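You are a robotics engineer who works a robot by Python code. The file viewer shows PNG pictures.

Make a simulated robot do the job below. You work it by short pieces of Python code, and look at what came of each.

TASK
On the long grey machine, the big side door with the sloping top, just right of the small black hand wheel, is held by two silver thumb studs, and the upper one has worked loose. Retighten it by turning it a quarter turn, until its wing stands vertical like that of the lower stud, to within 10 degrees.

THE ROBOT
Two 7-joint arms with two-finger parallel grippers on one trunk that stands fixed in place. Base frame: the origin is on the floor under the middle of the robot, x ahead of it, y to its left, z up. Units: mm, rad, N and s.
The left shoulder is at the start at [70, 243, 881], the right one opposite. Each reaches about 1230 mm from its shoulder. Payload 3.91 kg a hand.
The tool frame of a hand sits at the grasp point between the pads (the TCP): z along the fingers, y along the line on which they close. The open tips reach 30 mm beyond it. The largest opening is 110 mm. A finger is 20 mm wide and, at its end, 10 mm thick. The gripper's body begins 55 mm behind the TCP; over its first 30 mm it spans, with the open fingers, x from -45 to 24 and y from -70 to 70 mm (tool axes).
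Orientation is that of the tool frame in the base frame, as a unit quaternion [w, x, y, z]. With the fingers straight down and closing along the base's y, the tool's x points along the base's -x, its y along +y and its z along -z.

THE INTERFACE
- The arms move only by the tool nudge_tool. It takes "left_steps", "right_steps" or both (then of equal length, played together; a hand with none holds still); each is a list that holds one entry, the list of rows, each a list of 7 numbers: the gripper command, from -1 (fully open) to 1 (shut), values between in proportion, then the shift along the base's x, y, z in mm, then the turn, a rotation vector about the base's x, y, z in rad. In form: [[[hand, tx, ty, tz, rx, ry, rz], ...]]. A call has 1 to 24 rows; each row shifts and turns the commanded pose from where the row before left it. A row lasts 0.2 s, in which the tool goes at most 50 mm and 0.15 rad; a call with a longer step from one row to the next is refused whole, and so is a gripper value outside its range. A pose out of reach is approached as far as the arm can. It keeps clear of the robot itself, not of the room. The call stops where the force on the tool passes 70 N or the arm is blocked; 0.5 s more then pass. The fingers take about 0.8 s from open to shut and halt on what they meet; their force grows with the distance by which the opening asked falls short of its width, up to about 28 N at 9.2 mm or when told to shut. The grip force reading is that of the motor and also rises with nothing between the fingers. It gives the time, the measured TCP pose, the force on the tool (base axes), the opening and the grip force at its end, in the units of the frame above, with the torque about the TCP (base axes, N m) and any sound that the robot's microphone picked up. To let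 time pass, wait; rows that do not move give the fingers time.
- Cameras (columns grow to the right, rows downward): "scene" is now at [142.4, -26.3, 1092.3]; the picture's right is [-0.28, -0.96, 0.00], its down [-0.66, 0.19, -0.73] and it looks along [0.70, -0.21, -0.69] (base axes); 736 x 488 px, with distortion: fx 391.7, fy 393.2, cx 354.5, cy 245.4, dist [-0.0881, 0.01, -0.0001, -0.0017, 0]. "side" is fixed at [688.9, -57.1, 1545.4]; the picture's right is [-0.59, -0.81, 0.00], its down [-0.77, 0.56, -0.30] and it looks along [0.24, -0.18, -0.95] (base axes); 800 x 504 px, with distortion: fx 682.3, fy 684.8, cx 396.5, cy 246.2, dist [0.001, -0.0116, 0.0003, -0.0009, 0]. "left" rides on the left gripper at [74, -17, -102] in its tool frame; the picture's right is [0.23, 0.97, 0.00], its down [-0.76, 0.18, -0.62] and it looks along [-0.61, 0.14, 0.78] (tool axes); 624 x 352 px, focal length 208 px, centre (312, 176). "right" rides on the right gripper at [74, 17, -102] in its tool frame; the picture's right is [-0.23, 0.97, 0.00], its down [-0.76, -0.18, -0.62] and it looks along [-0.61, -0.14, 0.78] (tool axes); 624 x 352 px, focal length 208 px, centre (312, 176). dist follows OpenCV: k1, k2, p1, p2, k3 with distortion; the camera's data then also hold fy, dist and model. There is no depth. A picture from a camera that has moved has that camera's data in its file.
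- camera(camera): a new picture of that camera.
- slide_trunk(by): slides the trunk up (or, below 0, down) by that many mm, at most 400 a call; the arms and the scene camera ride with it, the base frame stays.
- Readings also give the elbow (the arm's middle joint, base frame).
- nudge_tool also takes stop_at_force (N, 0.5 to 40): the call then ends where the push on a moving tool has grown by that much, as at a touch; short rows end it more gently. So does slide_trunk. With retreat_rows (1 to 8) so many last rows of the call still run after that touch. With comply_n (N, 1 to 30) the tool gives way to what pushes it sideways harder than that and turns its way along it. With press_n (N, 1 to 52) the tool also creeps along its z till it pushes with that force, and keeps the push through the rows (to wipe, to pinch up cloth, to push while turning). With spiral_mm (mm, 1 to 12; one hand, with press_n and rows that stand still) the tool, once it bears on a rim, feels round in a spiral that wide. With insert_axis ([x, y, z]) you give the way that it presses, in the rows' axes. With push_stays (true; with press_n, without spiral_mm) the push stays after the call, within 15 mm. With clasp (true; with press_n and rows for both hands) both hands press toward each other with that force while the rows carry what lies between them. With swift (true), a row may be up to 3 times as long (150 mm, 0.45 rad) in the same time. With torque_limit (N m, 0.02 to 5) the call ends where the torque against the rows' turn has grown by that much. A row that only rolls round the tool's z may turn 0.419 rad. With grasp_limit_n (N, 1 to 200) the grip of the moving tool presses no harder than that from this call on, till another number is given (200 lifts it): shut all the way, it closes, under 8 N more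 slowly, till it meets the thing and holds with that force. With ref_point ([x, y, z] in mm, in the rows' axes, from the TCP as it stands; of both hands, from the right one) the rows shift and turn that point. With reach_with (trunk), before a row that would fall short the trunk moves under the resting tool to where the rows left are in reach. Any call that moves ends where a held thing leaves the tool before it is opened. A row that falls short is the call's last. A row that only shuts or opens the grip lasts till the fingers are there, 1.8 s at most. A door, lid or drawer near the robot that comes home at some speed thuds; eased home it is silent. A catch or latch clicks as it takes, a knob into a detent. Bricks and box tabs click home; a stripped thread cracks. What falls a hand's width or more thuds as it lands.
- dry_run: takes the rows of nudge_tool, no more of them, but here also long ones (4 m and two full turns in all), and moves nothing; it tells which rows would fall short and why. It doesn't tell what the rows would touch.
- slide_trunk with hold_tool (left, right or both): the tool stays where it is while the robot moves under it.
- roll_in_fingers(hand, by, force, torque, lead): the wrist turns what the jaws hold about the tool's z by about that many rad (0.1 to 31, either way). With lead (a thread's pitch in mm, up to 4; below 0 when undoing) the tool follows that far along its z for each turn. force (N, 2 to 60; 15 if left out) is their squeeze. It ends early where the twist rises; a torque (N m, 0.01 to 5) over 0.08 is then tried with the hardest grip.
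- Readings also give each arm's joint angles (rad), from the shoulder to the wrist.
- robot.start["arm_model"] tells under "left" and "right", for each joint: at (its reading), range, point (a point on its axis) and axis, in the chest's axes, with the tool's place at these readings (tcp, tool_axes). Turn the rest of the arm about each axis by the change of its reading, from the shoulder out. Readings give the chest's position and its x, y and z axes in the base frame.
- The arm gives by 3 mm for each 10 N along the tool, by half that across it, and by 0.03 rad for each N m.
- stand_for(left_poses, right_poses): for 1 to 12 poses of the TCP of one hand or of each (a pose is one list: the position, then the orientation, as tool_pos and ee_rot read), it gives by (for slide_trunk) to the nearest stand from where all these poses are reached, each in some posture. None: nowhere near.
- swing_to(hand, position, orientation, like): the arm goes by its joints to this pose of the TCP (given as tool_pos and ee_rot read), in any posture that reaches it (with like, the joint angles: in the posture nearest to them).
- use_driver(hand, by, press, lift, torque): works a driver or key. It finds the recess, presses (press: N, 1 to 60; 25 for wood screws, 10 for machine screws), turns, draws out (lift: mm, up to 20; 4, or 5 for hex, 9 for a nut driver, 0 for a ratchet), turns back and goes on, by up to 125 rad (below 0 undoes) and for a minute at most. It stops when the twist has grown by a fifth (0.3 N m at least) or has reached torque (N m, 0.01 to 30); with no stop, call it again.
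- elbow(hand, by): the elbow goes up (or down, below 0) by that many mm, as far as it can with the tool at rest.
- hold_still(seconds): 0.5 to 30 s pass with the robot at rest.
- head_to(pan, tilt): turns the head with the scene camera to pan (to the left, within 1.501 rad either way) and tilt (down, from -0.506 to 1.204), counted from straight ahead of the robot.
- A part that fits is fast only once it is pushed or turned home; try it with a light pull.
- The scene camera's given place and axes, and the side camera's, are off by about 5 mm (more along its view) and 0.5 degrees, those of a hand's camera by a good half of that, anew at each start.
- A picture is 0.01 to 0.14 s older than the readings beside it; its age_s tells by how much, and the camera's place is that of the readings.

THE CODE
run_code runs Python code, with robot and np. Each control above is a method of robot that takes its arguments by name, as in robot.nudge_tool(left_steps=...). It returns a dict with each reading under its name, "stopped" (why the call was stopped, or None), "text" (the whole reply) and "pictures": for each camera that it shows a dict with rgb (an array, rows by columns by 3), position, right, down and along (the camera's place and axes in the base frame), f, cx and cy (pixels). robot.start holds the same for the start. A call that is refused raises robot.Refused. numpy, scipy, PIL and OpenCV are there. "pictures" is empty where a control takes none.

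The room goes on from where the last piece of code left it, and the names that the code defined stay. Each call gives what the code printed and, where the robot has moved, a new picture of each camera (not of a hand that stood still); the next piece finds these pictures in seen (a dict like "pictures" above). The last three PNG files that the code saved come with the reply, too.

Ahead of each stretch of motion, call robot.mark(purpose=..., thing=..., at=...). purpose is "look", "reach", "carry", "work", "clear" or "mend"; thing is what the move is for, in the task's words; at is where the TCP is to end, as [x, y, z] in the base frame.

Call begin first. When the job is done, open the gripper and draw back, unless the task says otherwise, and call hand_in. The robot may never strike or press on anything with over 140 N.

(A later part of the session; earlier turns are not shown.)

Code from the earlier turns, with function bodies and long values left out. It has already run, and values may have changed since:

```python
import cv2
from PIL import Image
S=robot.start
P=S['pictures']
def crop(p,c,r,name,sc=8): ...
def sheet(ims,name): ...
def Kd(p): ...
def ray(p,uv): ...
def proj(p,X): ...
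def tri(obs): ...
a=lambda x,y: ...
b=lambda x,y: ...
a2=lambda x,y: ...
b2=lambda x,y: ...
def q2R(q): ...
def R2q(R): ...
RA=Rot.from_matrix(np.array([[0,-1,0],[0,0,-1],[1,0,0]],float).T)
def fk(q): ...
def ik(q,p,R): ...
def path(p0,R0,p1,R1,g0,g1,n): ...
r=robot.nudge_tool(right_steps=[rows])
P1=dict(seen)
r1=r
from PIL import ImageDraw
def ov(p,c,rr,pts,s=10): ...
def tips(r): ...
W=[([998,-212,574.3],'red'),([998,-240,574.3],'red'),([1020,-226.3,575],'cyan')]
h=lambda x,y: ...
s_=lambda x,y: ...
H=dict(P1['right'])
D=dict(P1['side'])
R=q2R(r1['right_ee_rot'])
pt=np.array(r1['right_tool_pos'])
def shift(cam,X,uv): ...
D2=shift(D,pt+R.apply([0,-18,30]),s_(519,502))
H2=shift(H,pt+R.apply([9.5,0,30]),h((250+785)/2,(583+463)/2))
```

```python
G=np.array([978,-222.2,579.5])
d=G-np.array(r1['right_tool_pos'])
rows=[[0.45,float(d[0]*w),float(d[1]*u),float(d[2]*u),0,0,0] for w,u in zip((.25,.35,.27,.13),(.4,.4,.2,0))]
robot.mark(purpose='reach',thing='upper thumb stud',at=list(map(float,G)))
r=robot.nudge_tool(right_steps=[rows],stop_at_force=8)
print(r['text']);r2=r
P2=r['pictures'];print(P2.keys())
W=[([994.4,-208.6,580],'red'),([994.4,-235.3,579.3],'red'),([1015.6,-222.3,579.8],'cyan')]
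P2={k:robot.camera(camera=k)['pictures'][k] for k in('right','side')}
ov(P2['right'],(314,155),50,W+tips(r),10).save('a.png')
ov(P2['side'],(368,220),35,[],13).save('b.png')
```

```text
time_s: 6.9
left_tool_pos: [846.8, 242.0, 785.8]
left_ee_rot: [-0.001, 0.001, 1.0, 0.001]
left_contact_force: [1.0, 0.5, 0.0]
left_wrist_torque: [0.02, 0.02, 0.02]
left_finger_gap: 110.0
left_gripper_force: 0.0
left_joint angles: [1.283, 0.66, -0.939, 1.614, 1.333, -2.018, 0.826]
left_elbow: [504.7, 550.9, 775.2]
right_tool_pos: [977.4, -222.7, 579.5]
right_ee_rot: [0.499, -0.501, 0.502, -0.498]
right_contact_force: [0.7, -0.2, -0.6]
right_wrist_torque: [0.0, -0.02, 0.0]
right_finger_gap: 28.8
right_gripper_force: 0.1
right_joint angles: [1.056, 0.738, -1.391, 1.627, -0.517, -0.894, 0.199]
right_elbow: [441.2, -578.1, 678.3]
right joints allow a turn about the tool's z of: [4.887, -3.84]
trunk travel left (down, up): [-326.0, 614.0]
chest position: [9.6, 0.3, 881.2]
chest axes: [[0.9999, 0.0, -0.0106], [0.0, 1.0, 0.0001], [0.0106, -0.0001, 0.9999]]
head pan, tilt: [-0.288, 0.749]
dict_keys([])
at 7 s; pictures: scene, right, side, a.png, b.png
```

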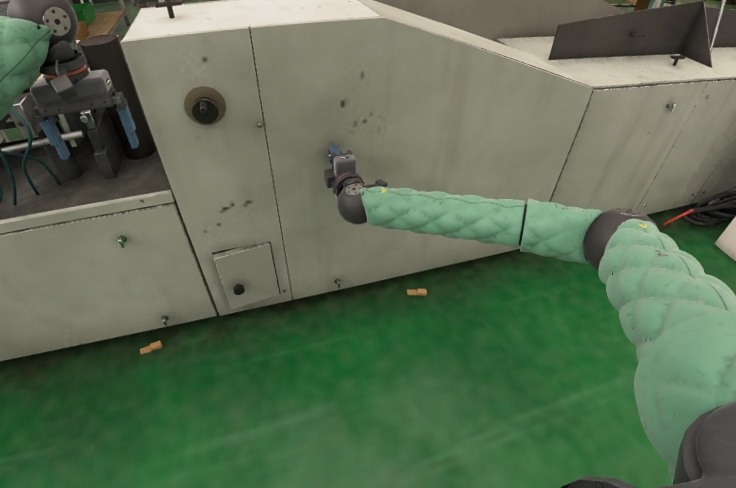

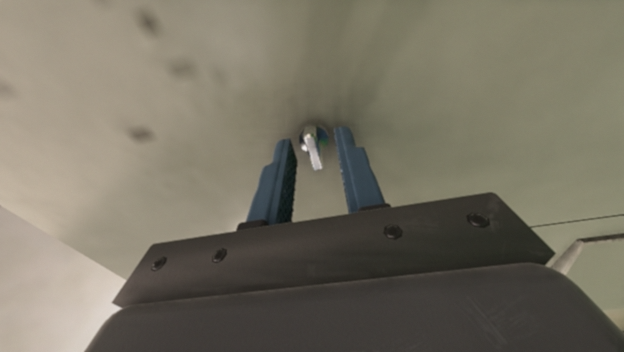

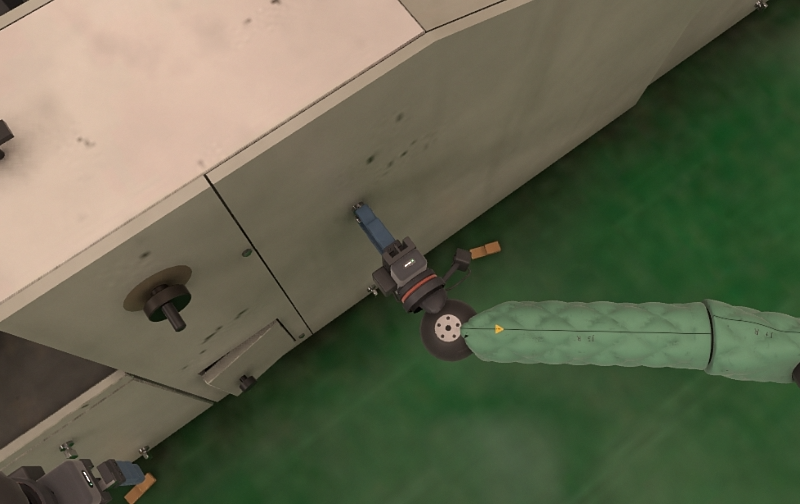

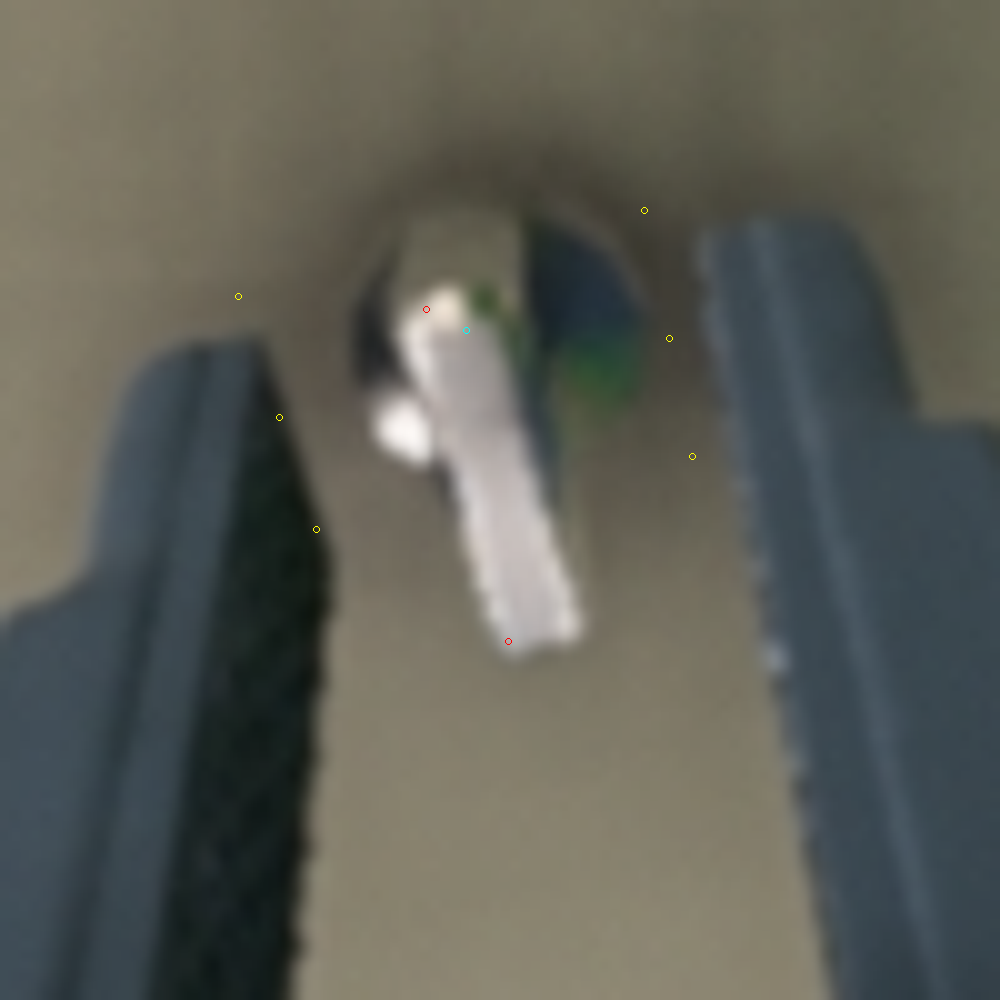

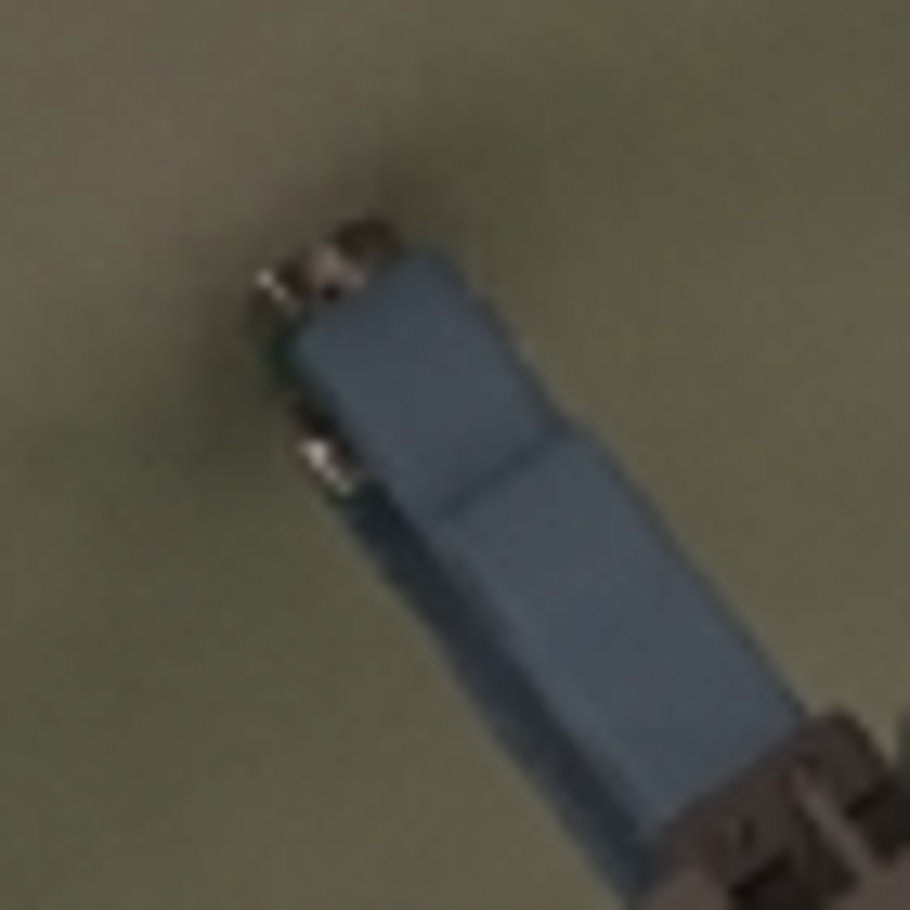

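```python
robot.mark(purpose='reach',thing='upper thumb stud',at=list(map(float,G)))
r=robot.nudge_tool(right_steps=[[[1,0,0,0,0,0,0]]])
print(r['text']);r3=r
```

```text
time_s: 7.7
left_tool_pos: [846.7, 242.1, 786.0]
left_ee_rot: [-0.001, 0.001, 1.0, 0.001]
left_contact_force: [0.2, -0.1, -0.1]
left_mean force: [-0.06, -0.2, -0.06]
left_wrist_torque: [0.0, 0.03, -0.01]
left_finger_gap: 110.0
left_gripper_force: 0.0
left_joint angles: [1.283, 0.66, -0.939, 1.613, 1.332, -2.018, 0.826]
left_elbow: [504.7, 550.9, 775.2]
right_tool_pos: [976.4, -221.3, 579.1]
right_ee_rot: [-0.5, 0.499, -0.499, 0.501]
right_contact_force: [-1.1, -0.9, 1.8]
right_mean force: [-1.25, -0.13, 1.15]
right_wrist_torque: [0.01, -0.02, -0.01]
right_finger_gap: 7.8
right_gripper_force: 27.8
right_joint angles: [1.054, 0.737, -1.389, 1.625, -0.525, -0.895, 0.202]
right_elbow: [444.8, -581.2, 675.1]
right joints allow a turn about the tool's z of: [4.887, -3.84]
trunk travel left (down, up): [-326.0, 614.0]
chest position: [9.2, 0.4, 881.2]
chest axes: [[0.9999, 0.0, -0.0102], [0.0, 1.0, 0.0], [0.0102, 0.0, 0.9999]]
head pan, tilt: [-0.288, 0.749]
at 8 s; pictures: scene, right, side
```

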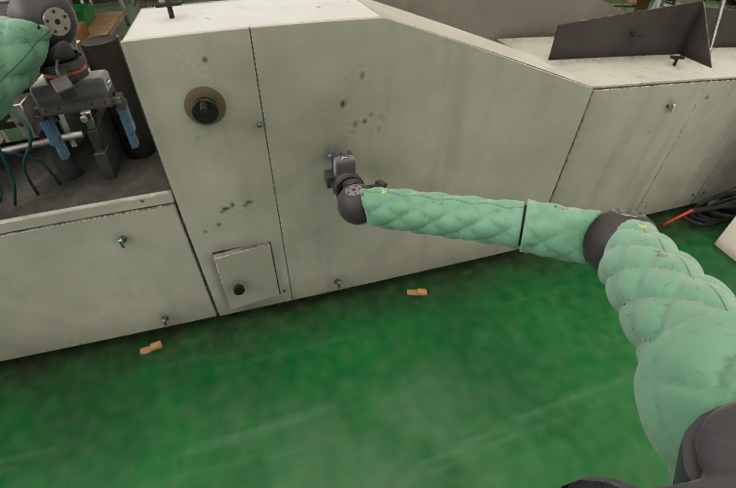

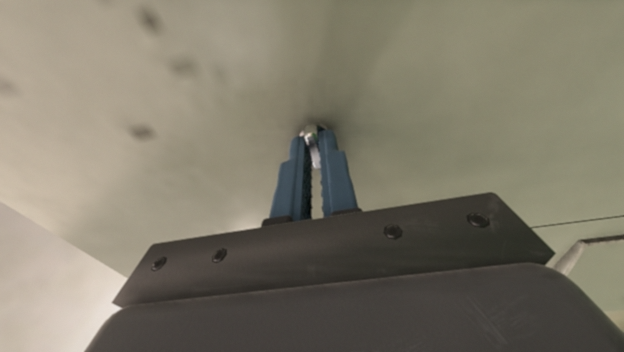

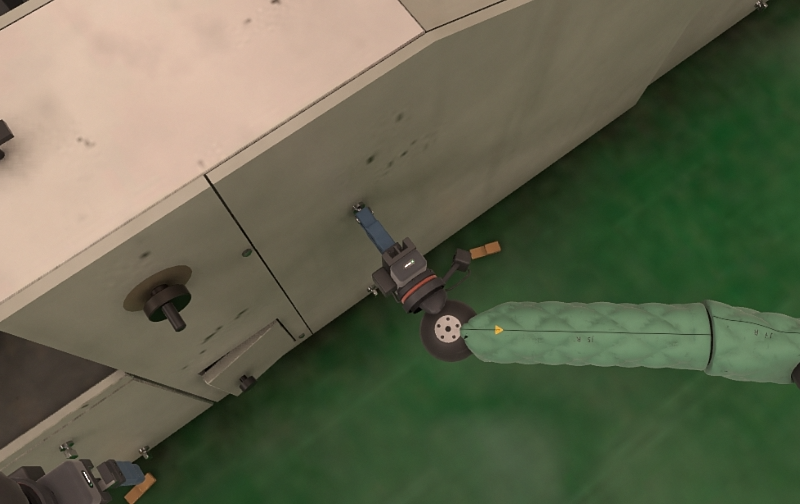

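```python
P3=dict(seen)
w=np.ones(12);w[0]=w[-1]=0.5;w/=w.sum()
rows=[[1,0,0,0,float(np.pi/2*x),0,0] for x in w]
robot.mark(purpose='work',thing='upper thumb stud',at=list(map(float,G)))
r=robot.nudge_tool(right_steps=[rows],torque_limit=0.8)
print(r['stopped']);print(r['text']);r4=r
P4={k:robot.camera(camera=k)['pictures'][k] for k in('right','side')}
sheet([ov(P3['right'],(314,155),40,[],9),ov(P4['right'],(314,155),40,[],9)],'a.png')
ov(P4['side'],(368,220),35,[],13).save('b.png')
```

```text
stopped in row 8 (right hand): the torque grew by the amount asked; the commanded pose is now the measured one
time_s: 10.6
left_tool_pos: [846.1, 241.6, 785.0]
left_ee_rot: [-0.001, 0.001, 1.0, 0.0]
left_contact_force: [-0.3, 0.0, -0.2]
left_wrist_torque: [0.0, 0.0, 0.0]
left_finger_gap: 110.0
left_gripper_force: 0.1
left_joint angles: [1.285, 0.658, -0.939, 1.611, 1.332, -2.018, 0.824]
left_elbow: [503.2, 551.7, 775.2]
right_tool_pos: [976.8, -214.5, 584.4]
right_ee_rot: [0.664, -0.26, 0.655, -0.251]
right_contact_force: [-0.1, 9.4, 5.0]
right_wrist_torque: [-0.38, -0.1, 0.25]
right_finger_gap: 19.3
right_gripper_force: 28.3
right_joint angles: [0.873, 0.689, -1.117, 1.628, -0.546, -0.801, 0.852]
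right_elbow: [416.6, -559.8, 613.8]
right joints allow a turn about the tool's z of: [4.014, -4.712]
trunk travel left (down, up): [-326.0, 614.0]
chest position: [8.8, 1.2, 879.9]
chest axes: [[1.0, 0.0001, -0.0098], [-0.0001, 1.0, -0.0008], [0.0098, 0.0008, 1.0]]
head pan, tilt: [-0.288, 0.749]
stopped in row 8 (right hand): the torque grew by the amount asked; the commanded pose is now the measured one
at 11 s; pictures: scene, right, side, a.png, b.png
```

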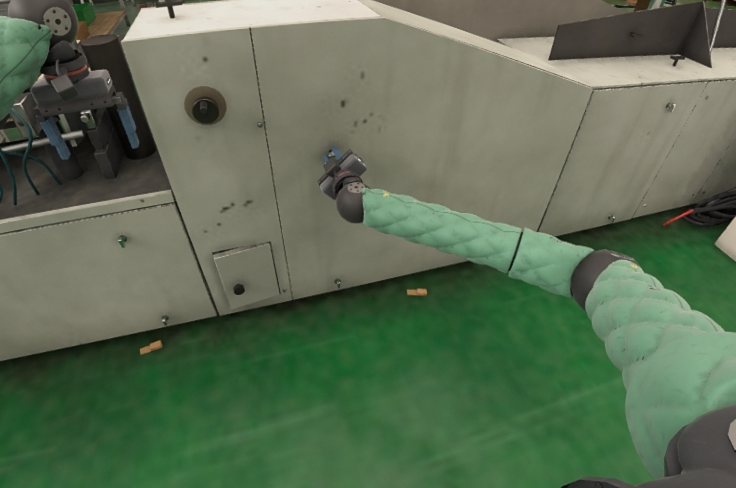

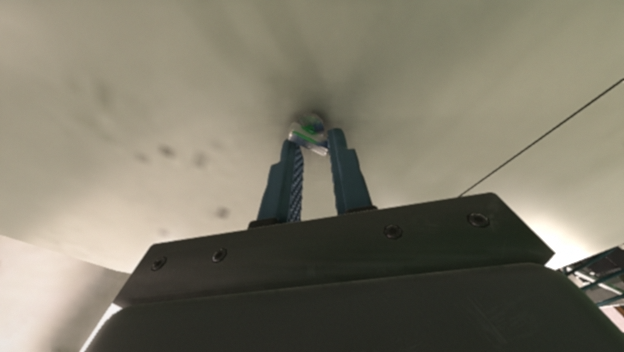

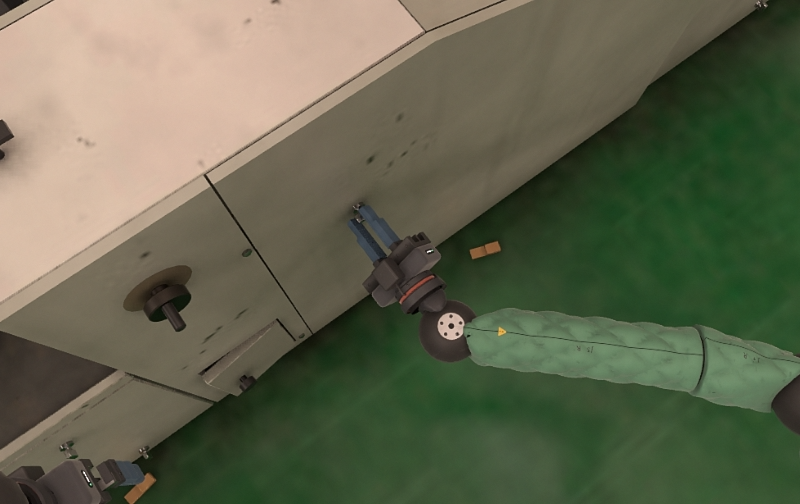

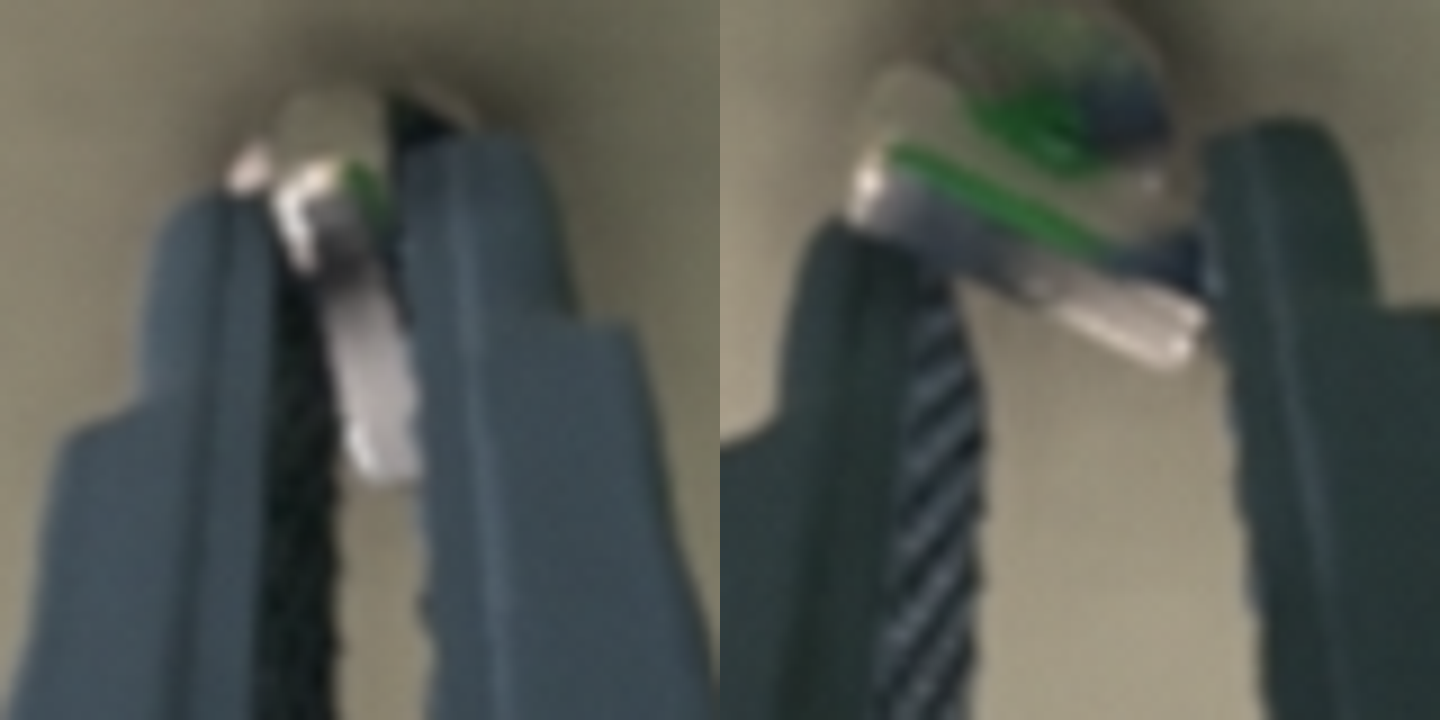

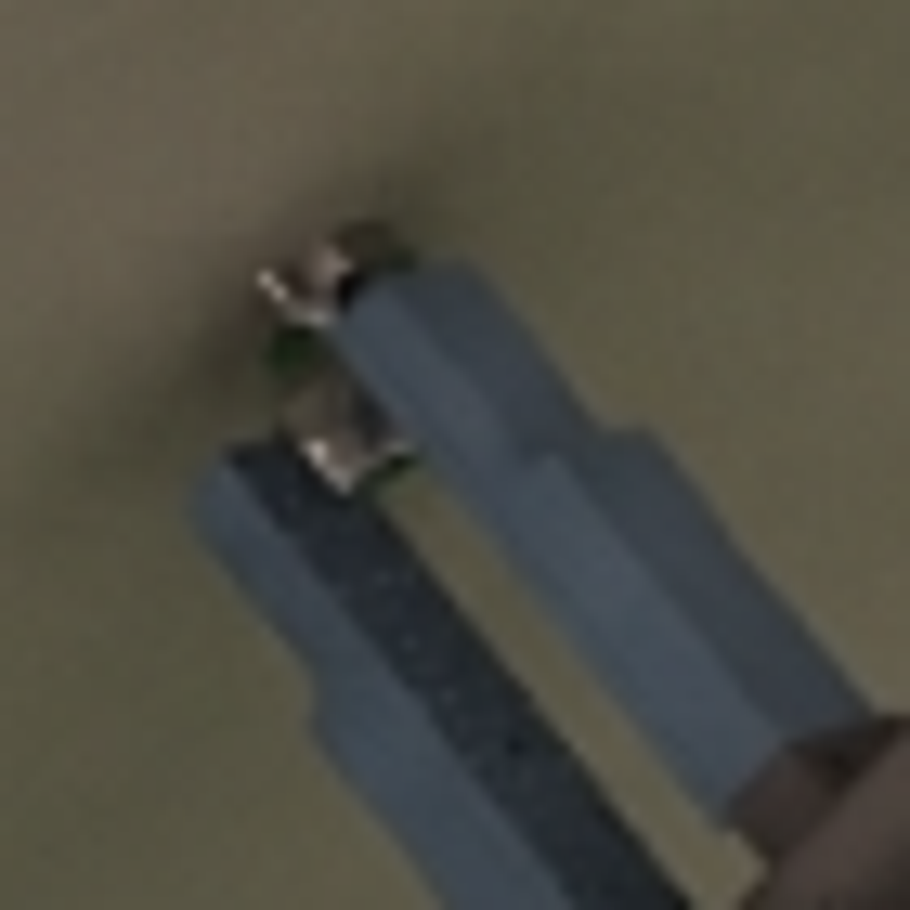

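```python
def corr(cam,r):
    c=dict(cam);e=q2R(r1['right_ee_rot']).inv().apply([0.1,-0.7,2.1])
    c['position']=cam['position']+q2R(r['right_ee_rot']).apply(e);return c
def onx(cam,uv,x):
    o,v=ray(cam,uv);return o+v*(x-o[0])/v[0]
def rect(cam,x,c=(-222.2,579.6),half=25,s=14):
    n=2*half*s
    yy,zz=np.meshgrid(c[0]+half-(np.arange(n)+.5)/s,c[1]+half-(np.arange(n)+.5)/s)
    uv=proj(cam,np.stack([np.full(yy.size,x),yy.ravel(),zz.ravel()],1)).reshape(n,n,2).astype(np.float32)-0.5
    im=Image.fromarray(cv2.remap(np.ascontiguousarray(cam['rgb']),uv[...,0],uv[...,1],cv2.INTER_CUBIC))
    d=ImageDraw.Draw(im);d.line([n/2,0,n/2,n],fill='red');d.line([0,n/2,n,n/2],fill='red')
    return im
sheet([rect(corr(P2['right'],r2),994.4,s=10),rect(corr(P3['right'],r3),994.4,s=10),rect(corr(P4['right'],r4),994.4,s=10)],'a.png')
print((q2R(r4['right_ee_rot'])*RA.inv()).as_rotvec())
# lower stud protrusion
low=[([x,-222.2,z],c) for x,c in((994.4,'red'),(1007.5,'yellow')) for z in (76-13.5,76+13.5)]+[([1016,-222.2,76],'cyan')]
sheet([ov(D2,(372,290),15,low,20),crop(P['side'],(68,449),15,None,20),crop(P['side'],(144,452),15,None,20)],'b.png')
sheet([crop(P['left'],(15,116),15,None,20),crop(P['left'],(170,58),15,None,20),crop(P['left'],(340,141),15,None,20)],'c.png')
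```

```text
[ 8.31553095e-01 -5.71442029e-17  1.85246977e-02]
at 11 s; pictures: a.png, b.png, c.png
```

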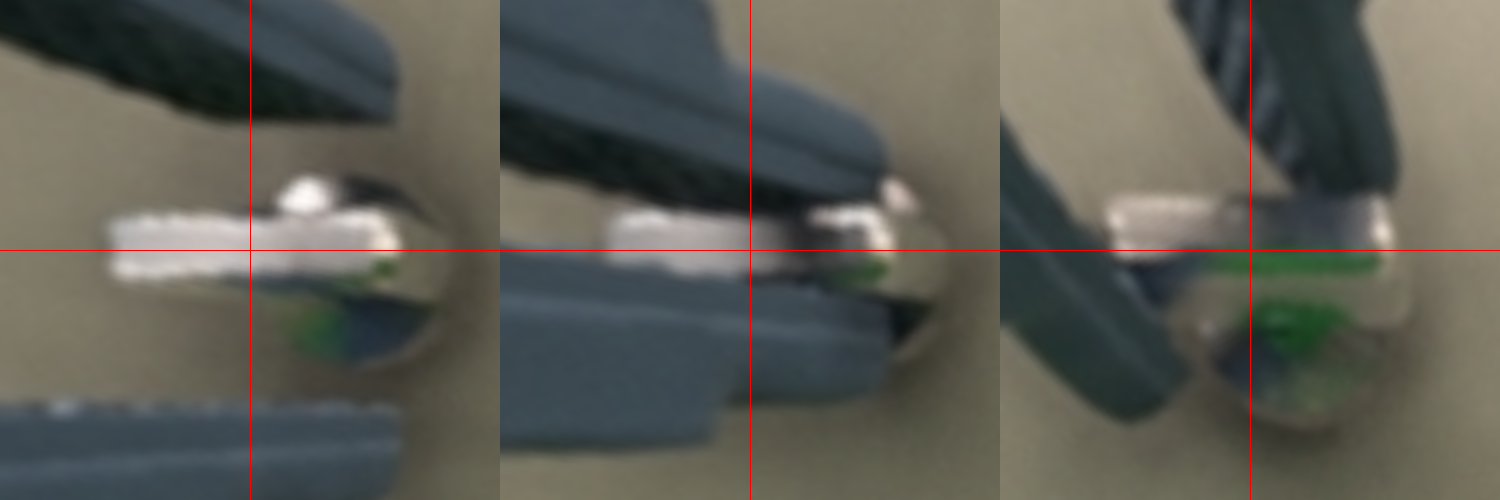

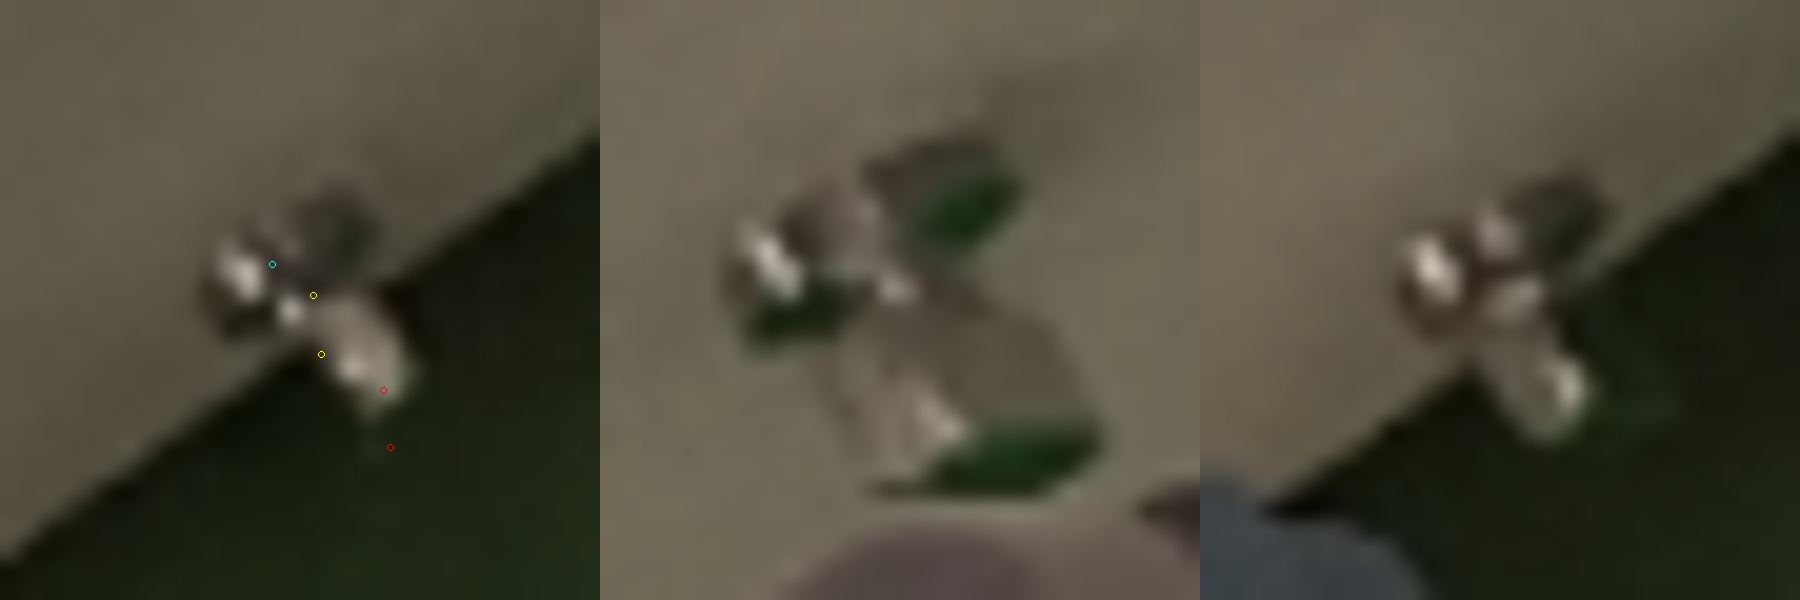

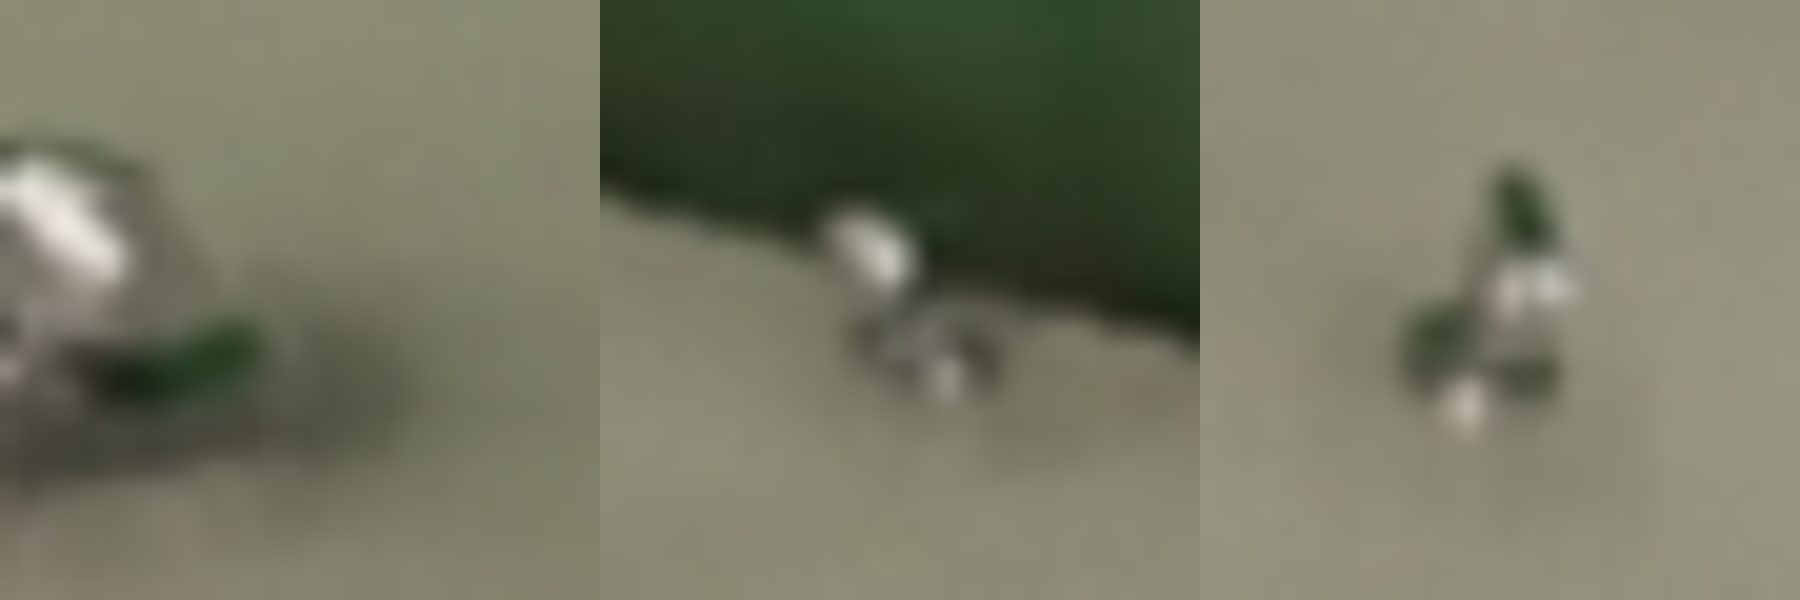

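```python
G=np.array([977.5,-222.2,579.7])
rows=path(np.array(r4['right_tool_pos']),q2R(r4['right_ee_rot']),G,RA,0.5,0.5,8)
robot.mark(purpose='mend',thing='upper thumb stud',at=list(map(float,G)))
r=robot.nudge_tool(right_steps=[rows])
print(r['stopped']);print(r['text']);r5=r
P5={k:robot.camera(camera=k)['pictures'][k] for k in('right','side')}
sheet([ov(P5['right'],(314,155),40,[],9),rect(corr(P5['right'],r5),994.4)],'a.png')
print(robot.dry_run(right_steps=[[[1,0,0,0,-np.pi/16,0,0]]*8+[[0.4,-100,0,0,0,0,0]]])['text'])
```

```text
None
time_s: 13.4
left_tool_pos: [844.7, 240.1, 786.9]
left_ee_rot: [-0.001, 0.001, 1.0, 0.001]
left_contact_force: [-0.3, 0.3, 0.0]
left_wrist_torque: [0.0, -0.03, -0.01]
left_finger_gap: 110.0
left_gripper_force: 0.0
left_joint angles: [1.285, 0.66, -0.939, 1.614, 1.333, -2.018, 0.826]
left_elbow: [503.2, 551.7, 775.2]
right_tool_pos: [977.9, -225.4, 578.2]
right_ee_rot: [-0.5, 0.495, -0.502, 0.503]
right_contact_force: [0.0, -0.2, -0.7]
right_wrist_torque: [-0.02, -0.01, -0.01]
right_finger_gap: 27.6
right_gripper_force: 0.0
right_joint angles: [1.045, 0.738, -1.379, 1.621, -0.534, -0.894, 0.208]
right_elbow: [441.0, -580.6, 671.8]
right joints allow a turn about the tool's z of: [4.887, -4.014]
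trunk travel left (down, up): [-325.0, 615.0]
chest position: [9.5, 0.1, 879.6]
chest axes: [[0.9999, 0.0, -0.0106], [0.0, 1.0, 0.0001], [0.0106, -0.0001, 0.9999]]
head pan, tilt: [-0.288, 0.749]
every row is in reach
at 13 s; pictures: scene, right, side, a.png
```

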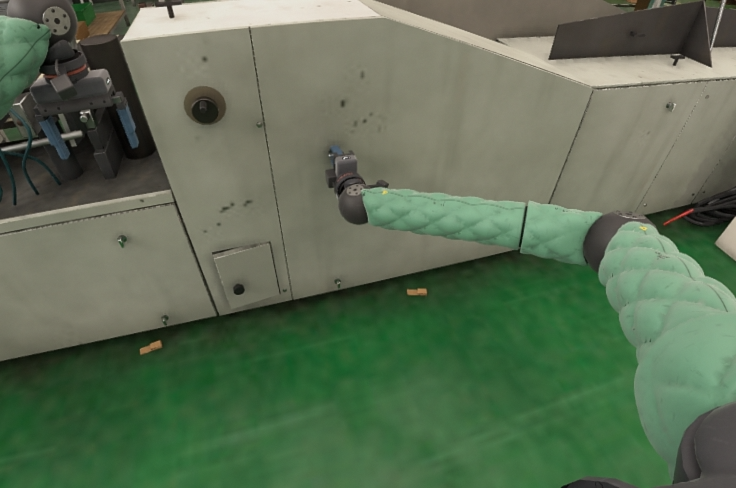

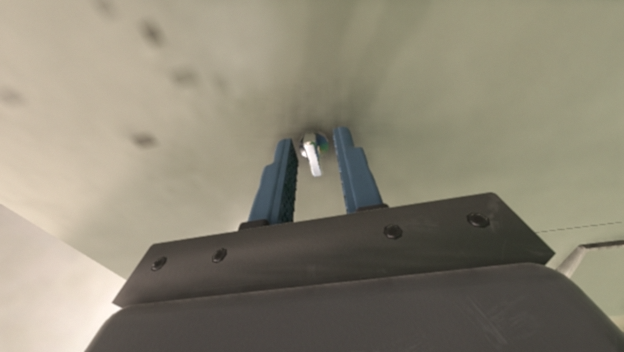

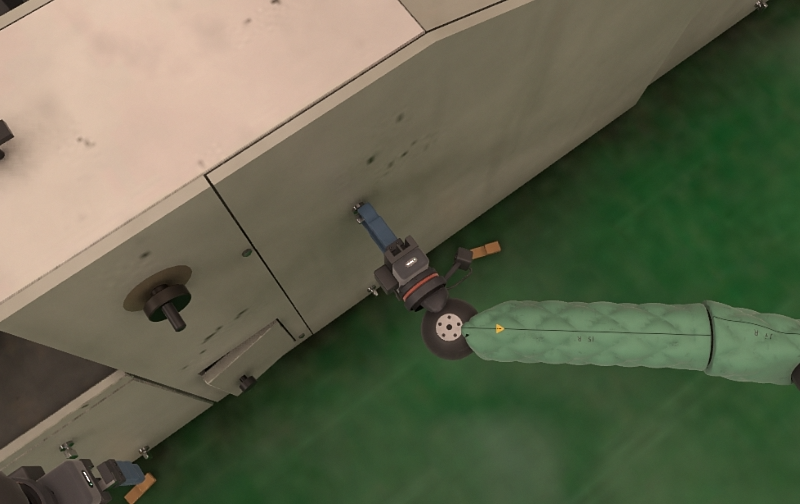

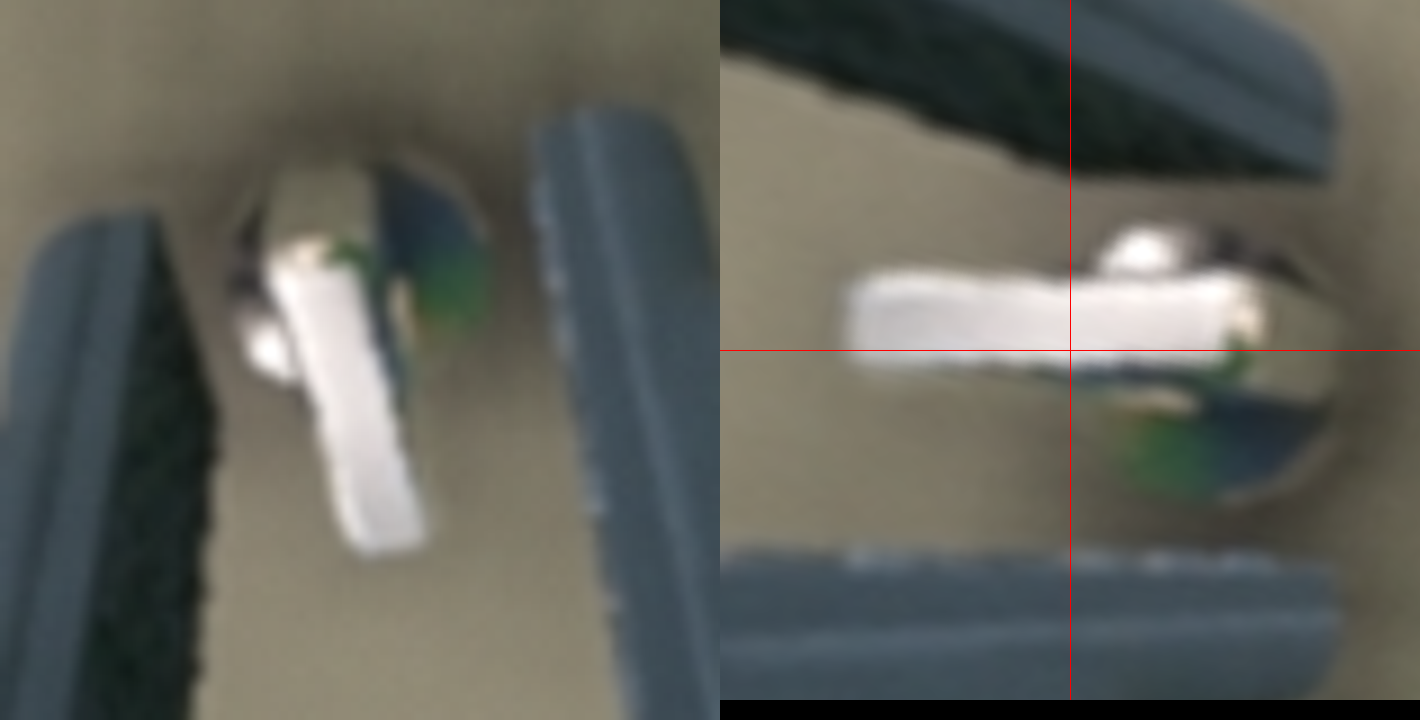

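```python
G=np.array([977.9,-221.4,581.4])
robot.mark(purpose='reach',thing='upper thumb stud',at=list(map(float,G)))
r=robot.nudge_tool(right_steps=[[[0.7,0,4.0,3.2,0,0,0],[1,0,0,0,0,0,0]]])
def show(r):
    print('stopped:',r['stopped']);print('\n'.join(l for l in r['text'].split('\n') if not l.startswith(('left','trunk','chest','head'))))
show(r);r6=r
f=np.array(r['right_contact_force'])
if r['right_finger_gap']<9 and np.linalg.norm(f)<8:
    w=np.ones(16);w[:3]=[.4,.5,.7];w[-2:]=[.7,.4];w/=w.sum()
    robot.mark(purpose='work',thing='upper thumb stud',at=list(map(float,G)))
    r=robot.nudge_tool(right_steps=[[[1,0,0,0,float(-np.pi/2*x),0,0] for x in w]],torque_limit=0.35)
    show(r);r7=r
P7={k:robot.camera(camera=k)['pictures'][k] for k in('right','side')}
sheet([ov(P7['right'],(314,155),40,[],9),rect(corr(P7['right'],r),994.4)],'a.png')
ov(P7['side'],(368,220),35,[],13).save('b.png')
print((q2R(r['right_ee_rot'])*RA.inv()).as_rotvec())
```

```text
stopped: None
time_s: 14.1
right_tool_pos: [976.8, -222.9, 580.4]
right_ee_rot: [0.499, -0.497, 0.502, -0.502]
right_contact_force: [-3.5, -2.6, -0.3]
right_wrist_torque: [-0.09, 0.06, -0.04]
right_finger_gap: 7.9
right_gripper_force: 27.8
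right_joint angles: [1.047, 0.738, -1.379, 1.628, -0.522, -0.901, 0.195]
right_elbow: [439.8, -578.6, 673.2]
right joints allow a turn about the tool's z of: [4.712, -4.014]
stopped: None
time_s: 17.6
right_tool_pos: [976.9, -222.8, 580.1]
right_ee_rot: [-0.006, 0.704, -0.003, 0.71]
right_contact_force: [-4.3, -0.7, -0.5]
right_wrist_torque: [0.02, -0.07, -0.04]
right_finger_gap: 8.0
right_gripper_force: 28.1
right_joint angles: [1.384, 0.728, -1.862, 1.628, -0.464, -1.019, -1.07]
right_elbow: [488.8, -575.6, 789.5]
right joints allow a turn about the tool's z of: [6.283, -2.443]
heard: click
[-1.55805393 -0.00998042 -0.00332681]
at 18 s; pictures: scene, right, side, a.png, b.png
```

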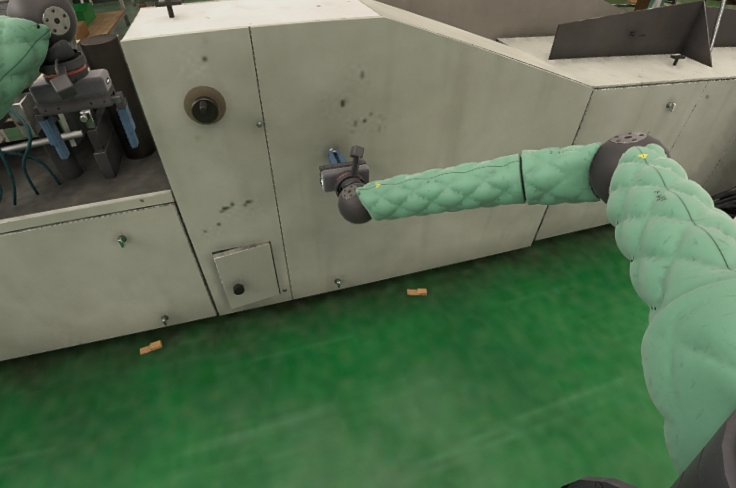

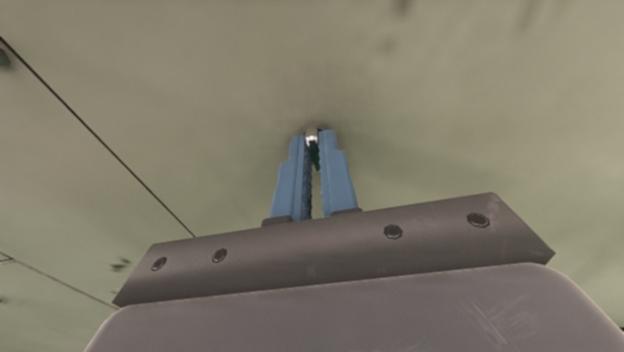

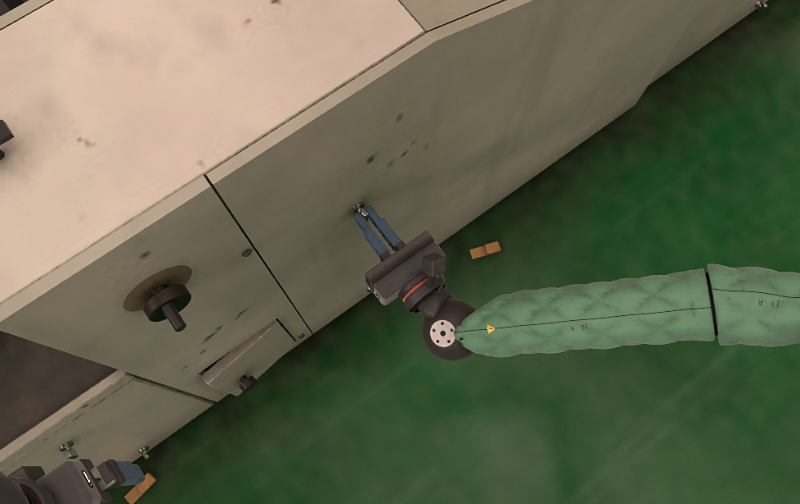

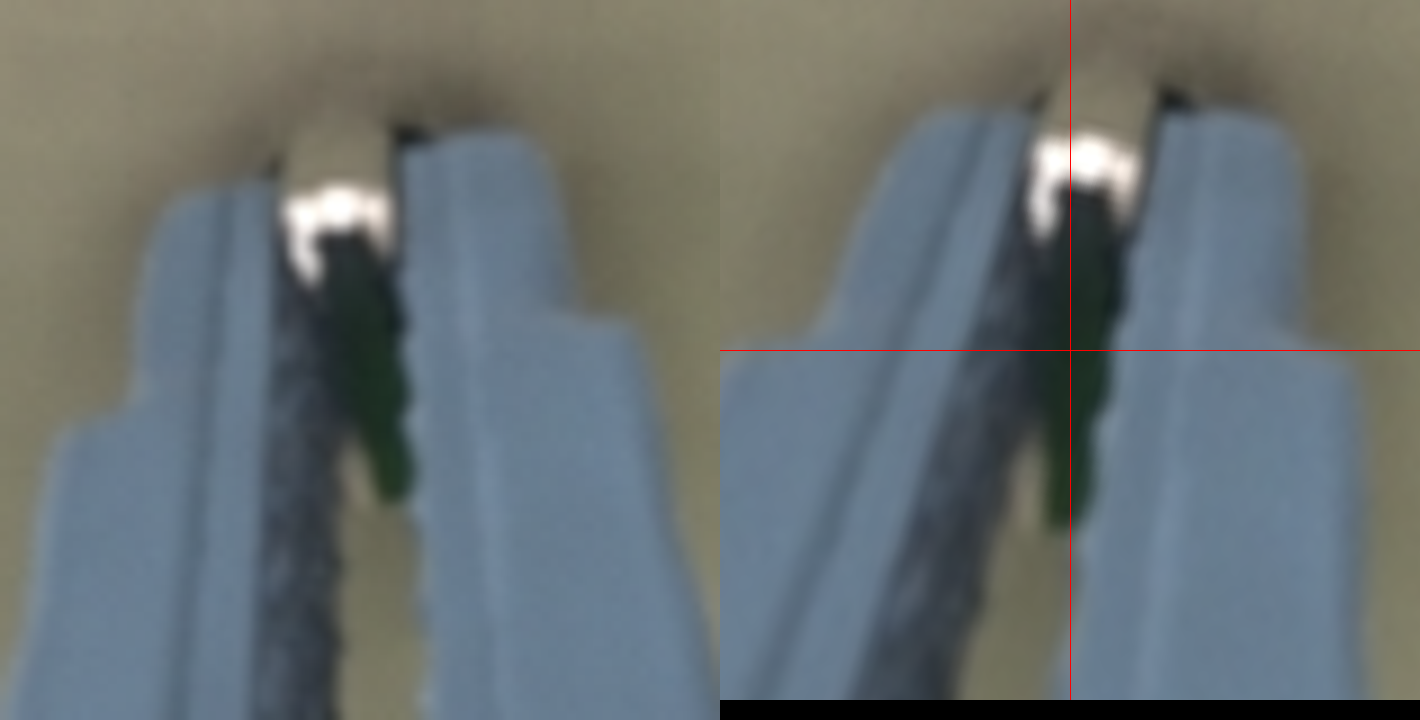

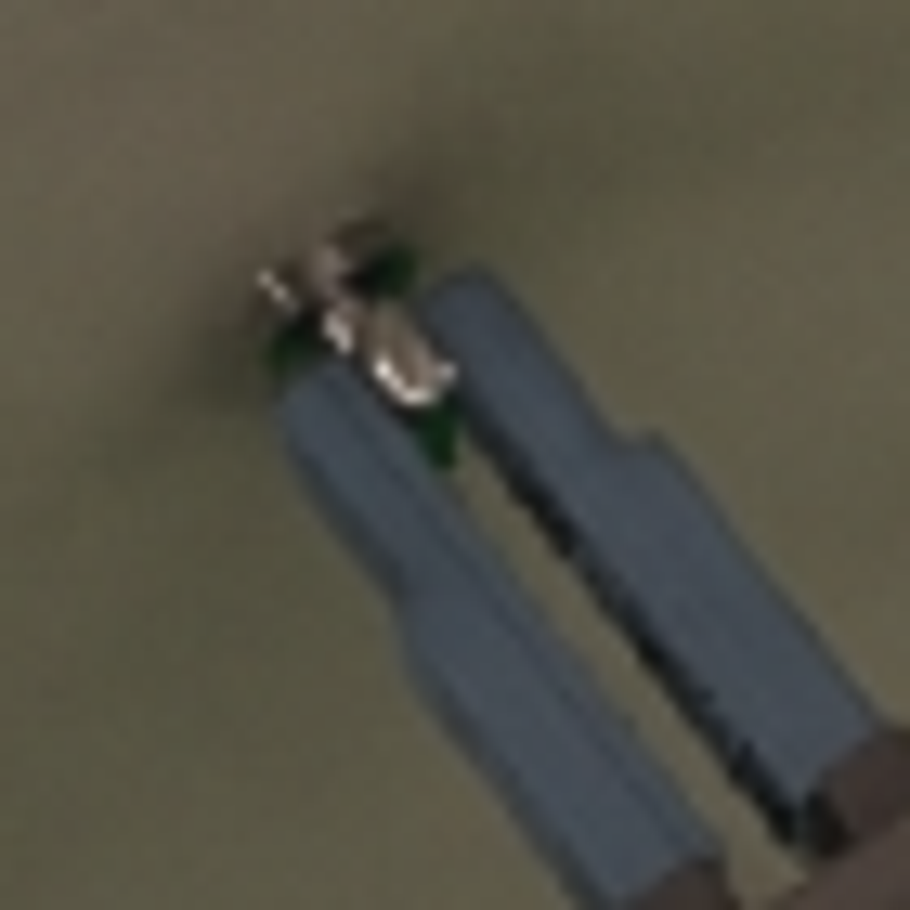

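```python
robot.mark(purpose='clear',thing='upper thumb stud',at=[847.,-222.,581.])
rows=[[0.4,0,0,0,0,0,0]]+[[g,-dx,0,0,0,0,0] for g,dx in zip((0.2,-0.1,-0.4,-0.7,-1,-1),(8,20,32,34,24,12))]
r=robot.nudge_tool(right_steps=[rows]);show(r);r8=r
P8={k:robot.camera(camera=k)['pictures'][k] for k in('right','side','scene')}
rect(corr(P8['right'],r),994.4).save('a.png')
sheet([crop(P8['scene'],(333,153),20,None,14),crop(P8['scene'],(338,284),20,None,14),crop(P8['side'],(362,212),20,None,14)],'b.png')
```

```text
stopped: None
time_s: 20.3
right_tool_pos: [847.6, -222.2, 580.4]
right_ee_rot: [-0.006, 0.704, -0.001, 0.71]
right_contact_force: [0.5, 0.0, 0.0]
right_wrist_torque: [-0.02, 0.0, 0.0]
right_finger_gap: 109.8
right_gripper_force: 0.1
right_joint angles: [1.361, 0.857, -1.899, 1.934, -0.506, -1.196, -1.129]
right_elbow: [440.7, -629.0, 792.5]
right joints allow a turn about the tool's z of: [6.283, -2.269]
at 20 s; pictures: scene, right, side, a.png, b.png
```

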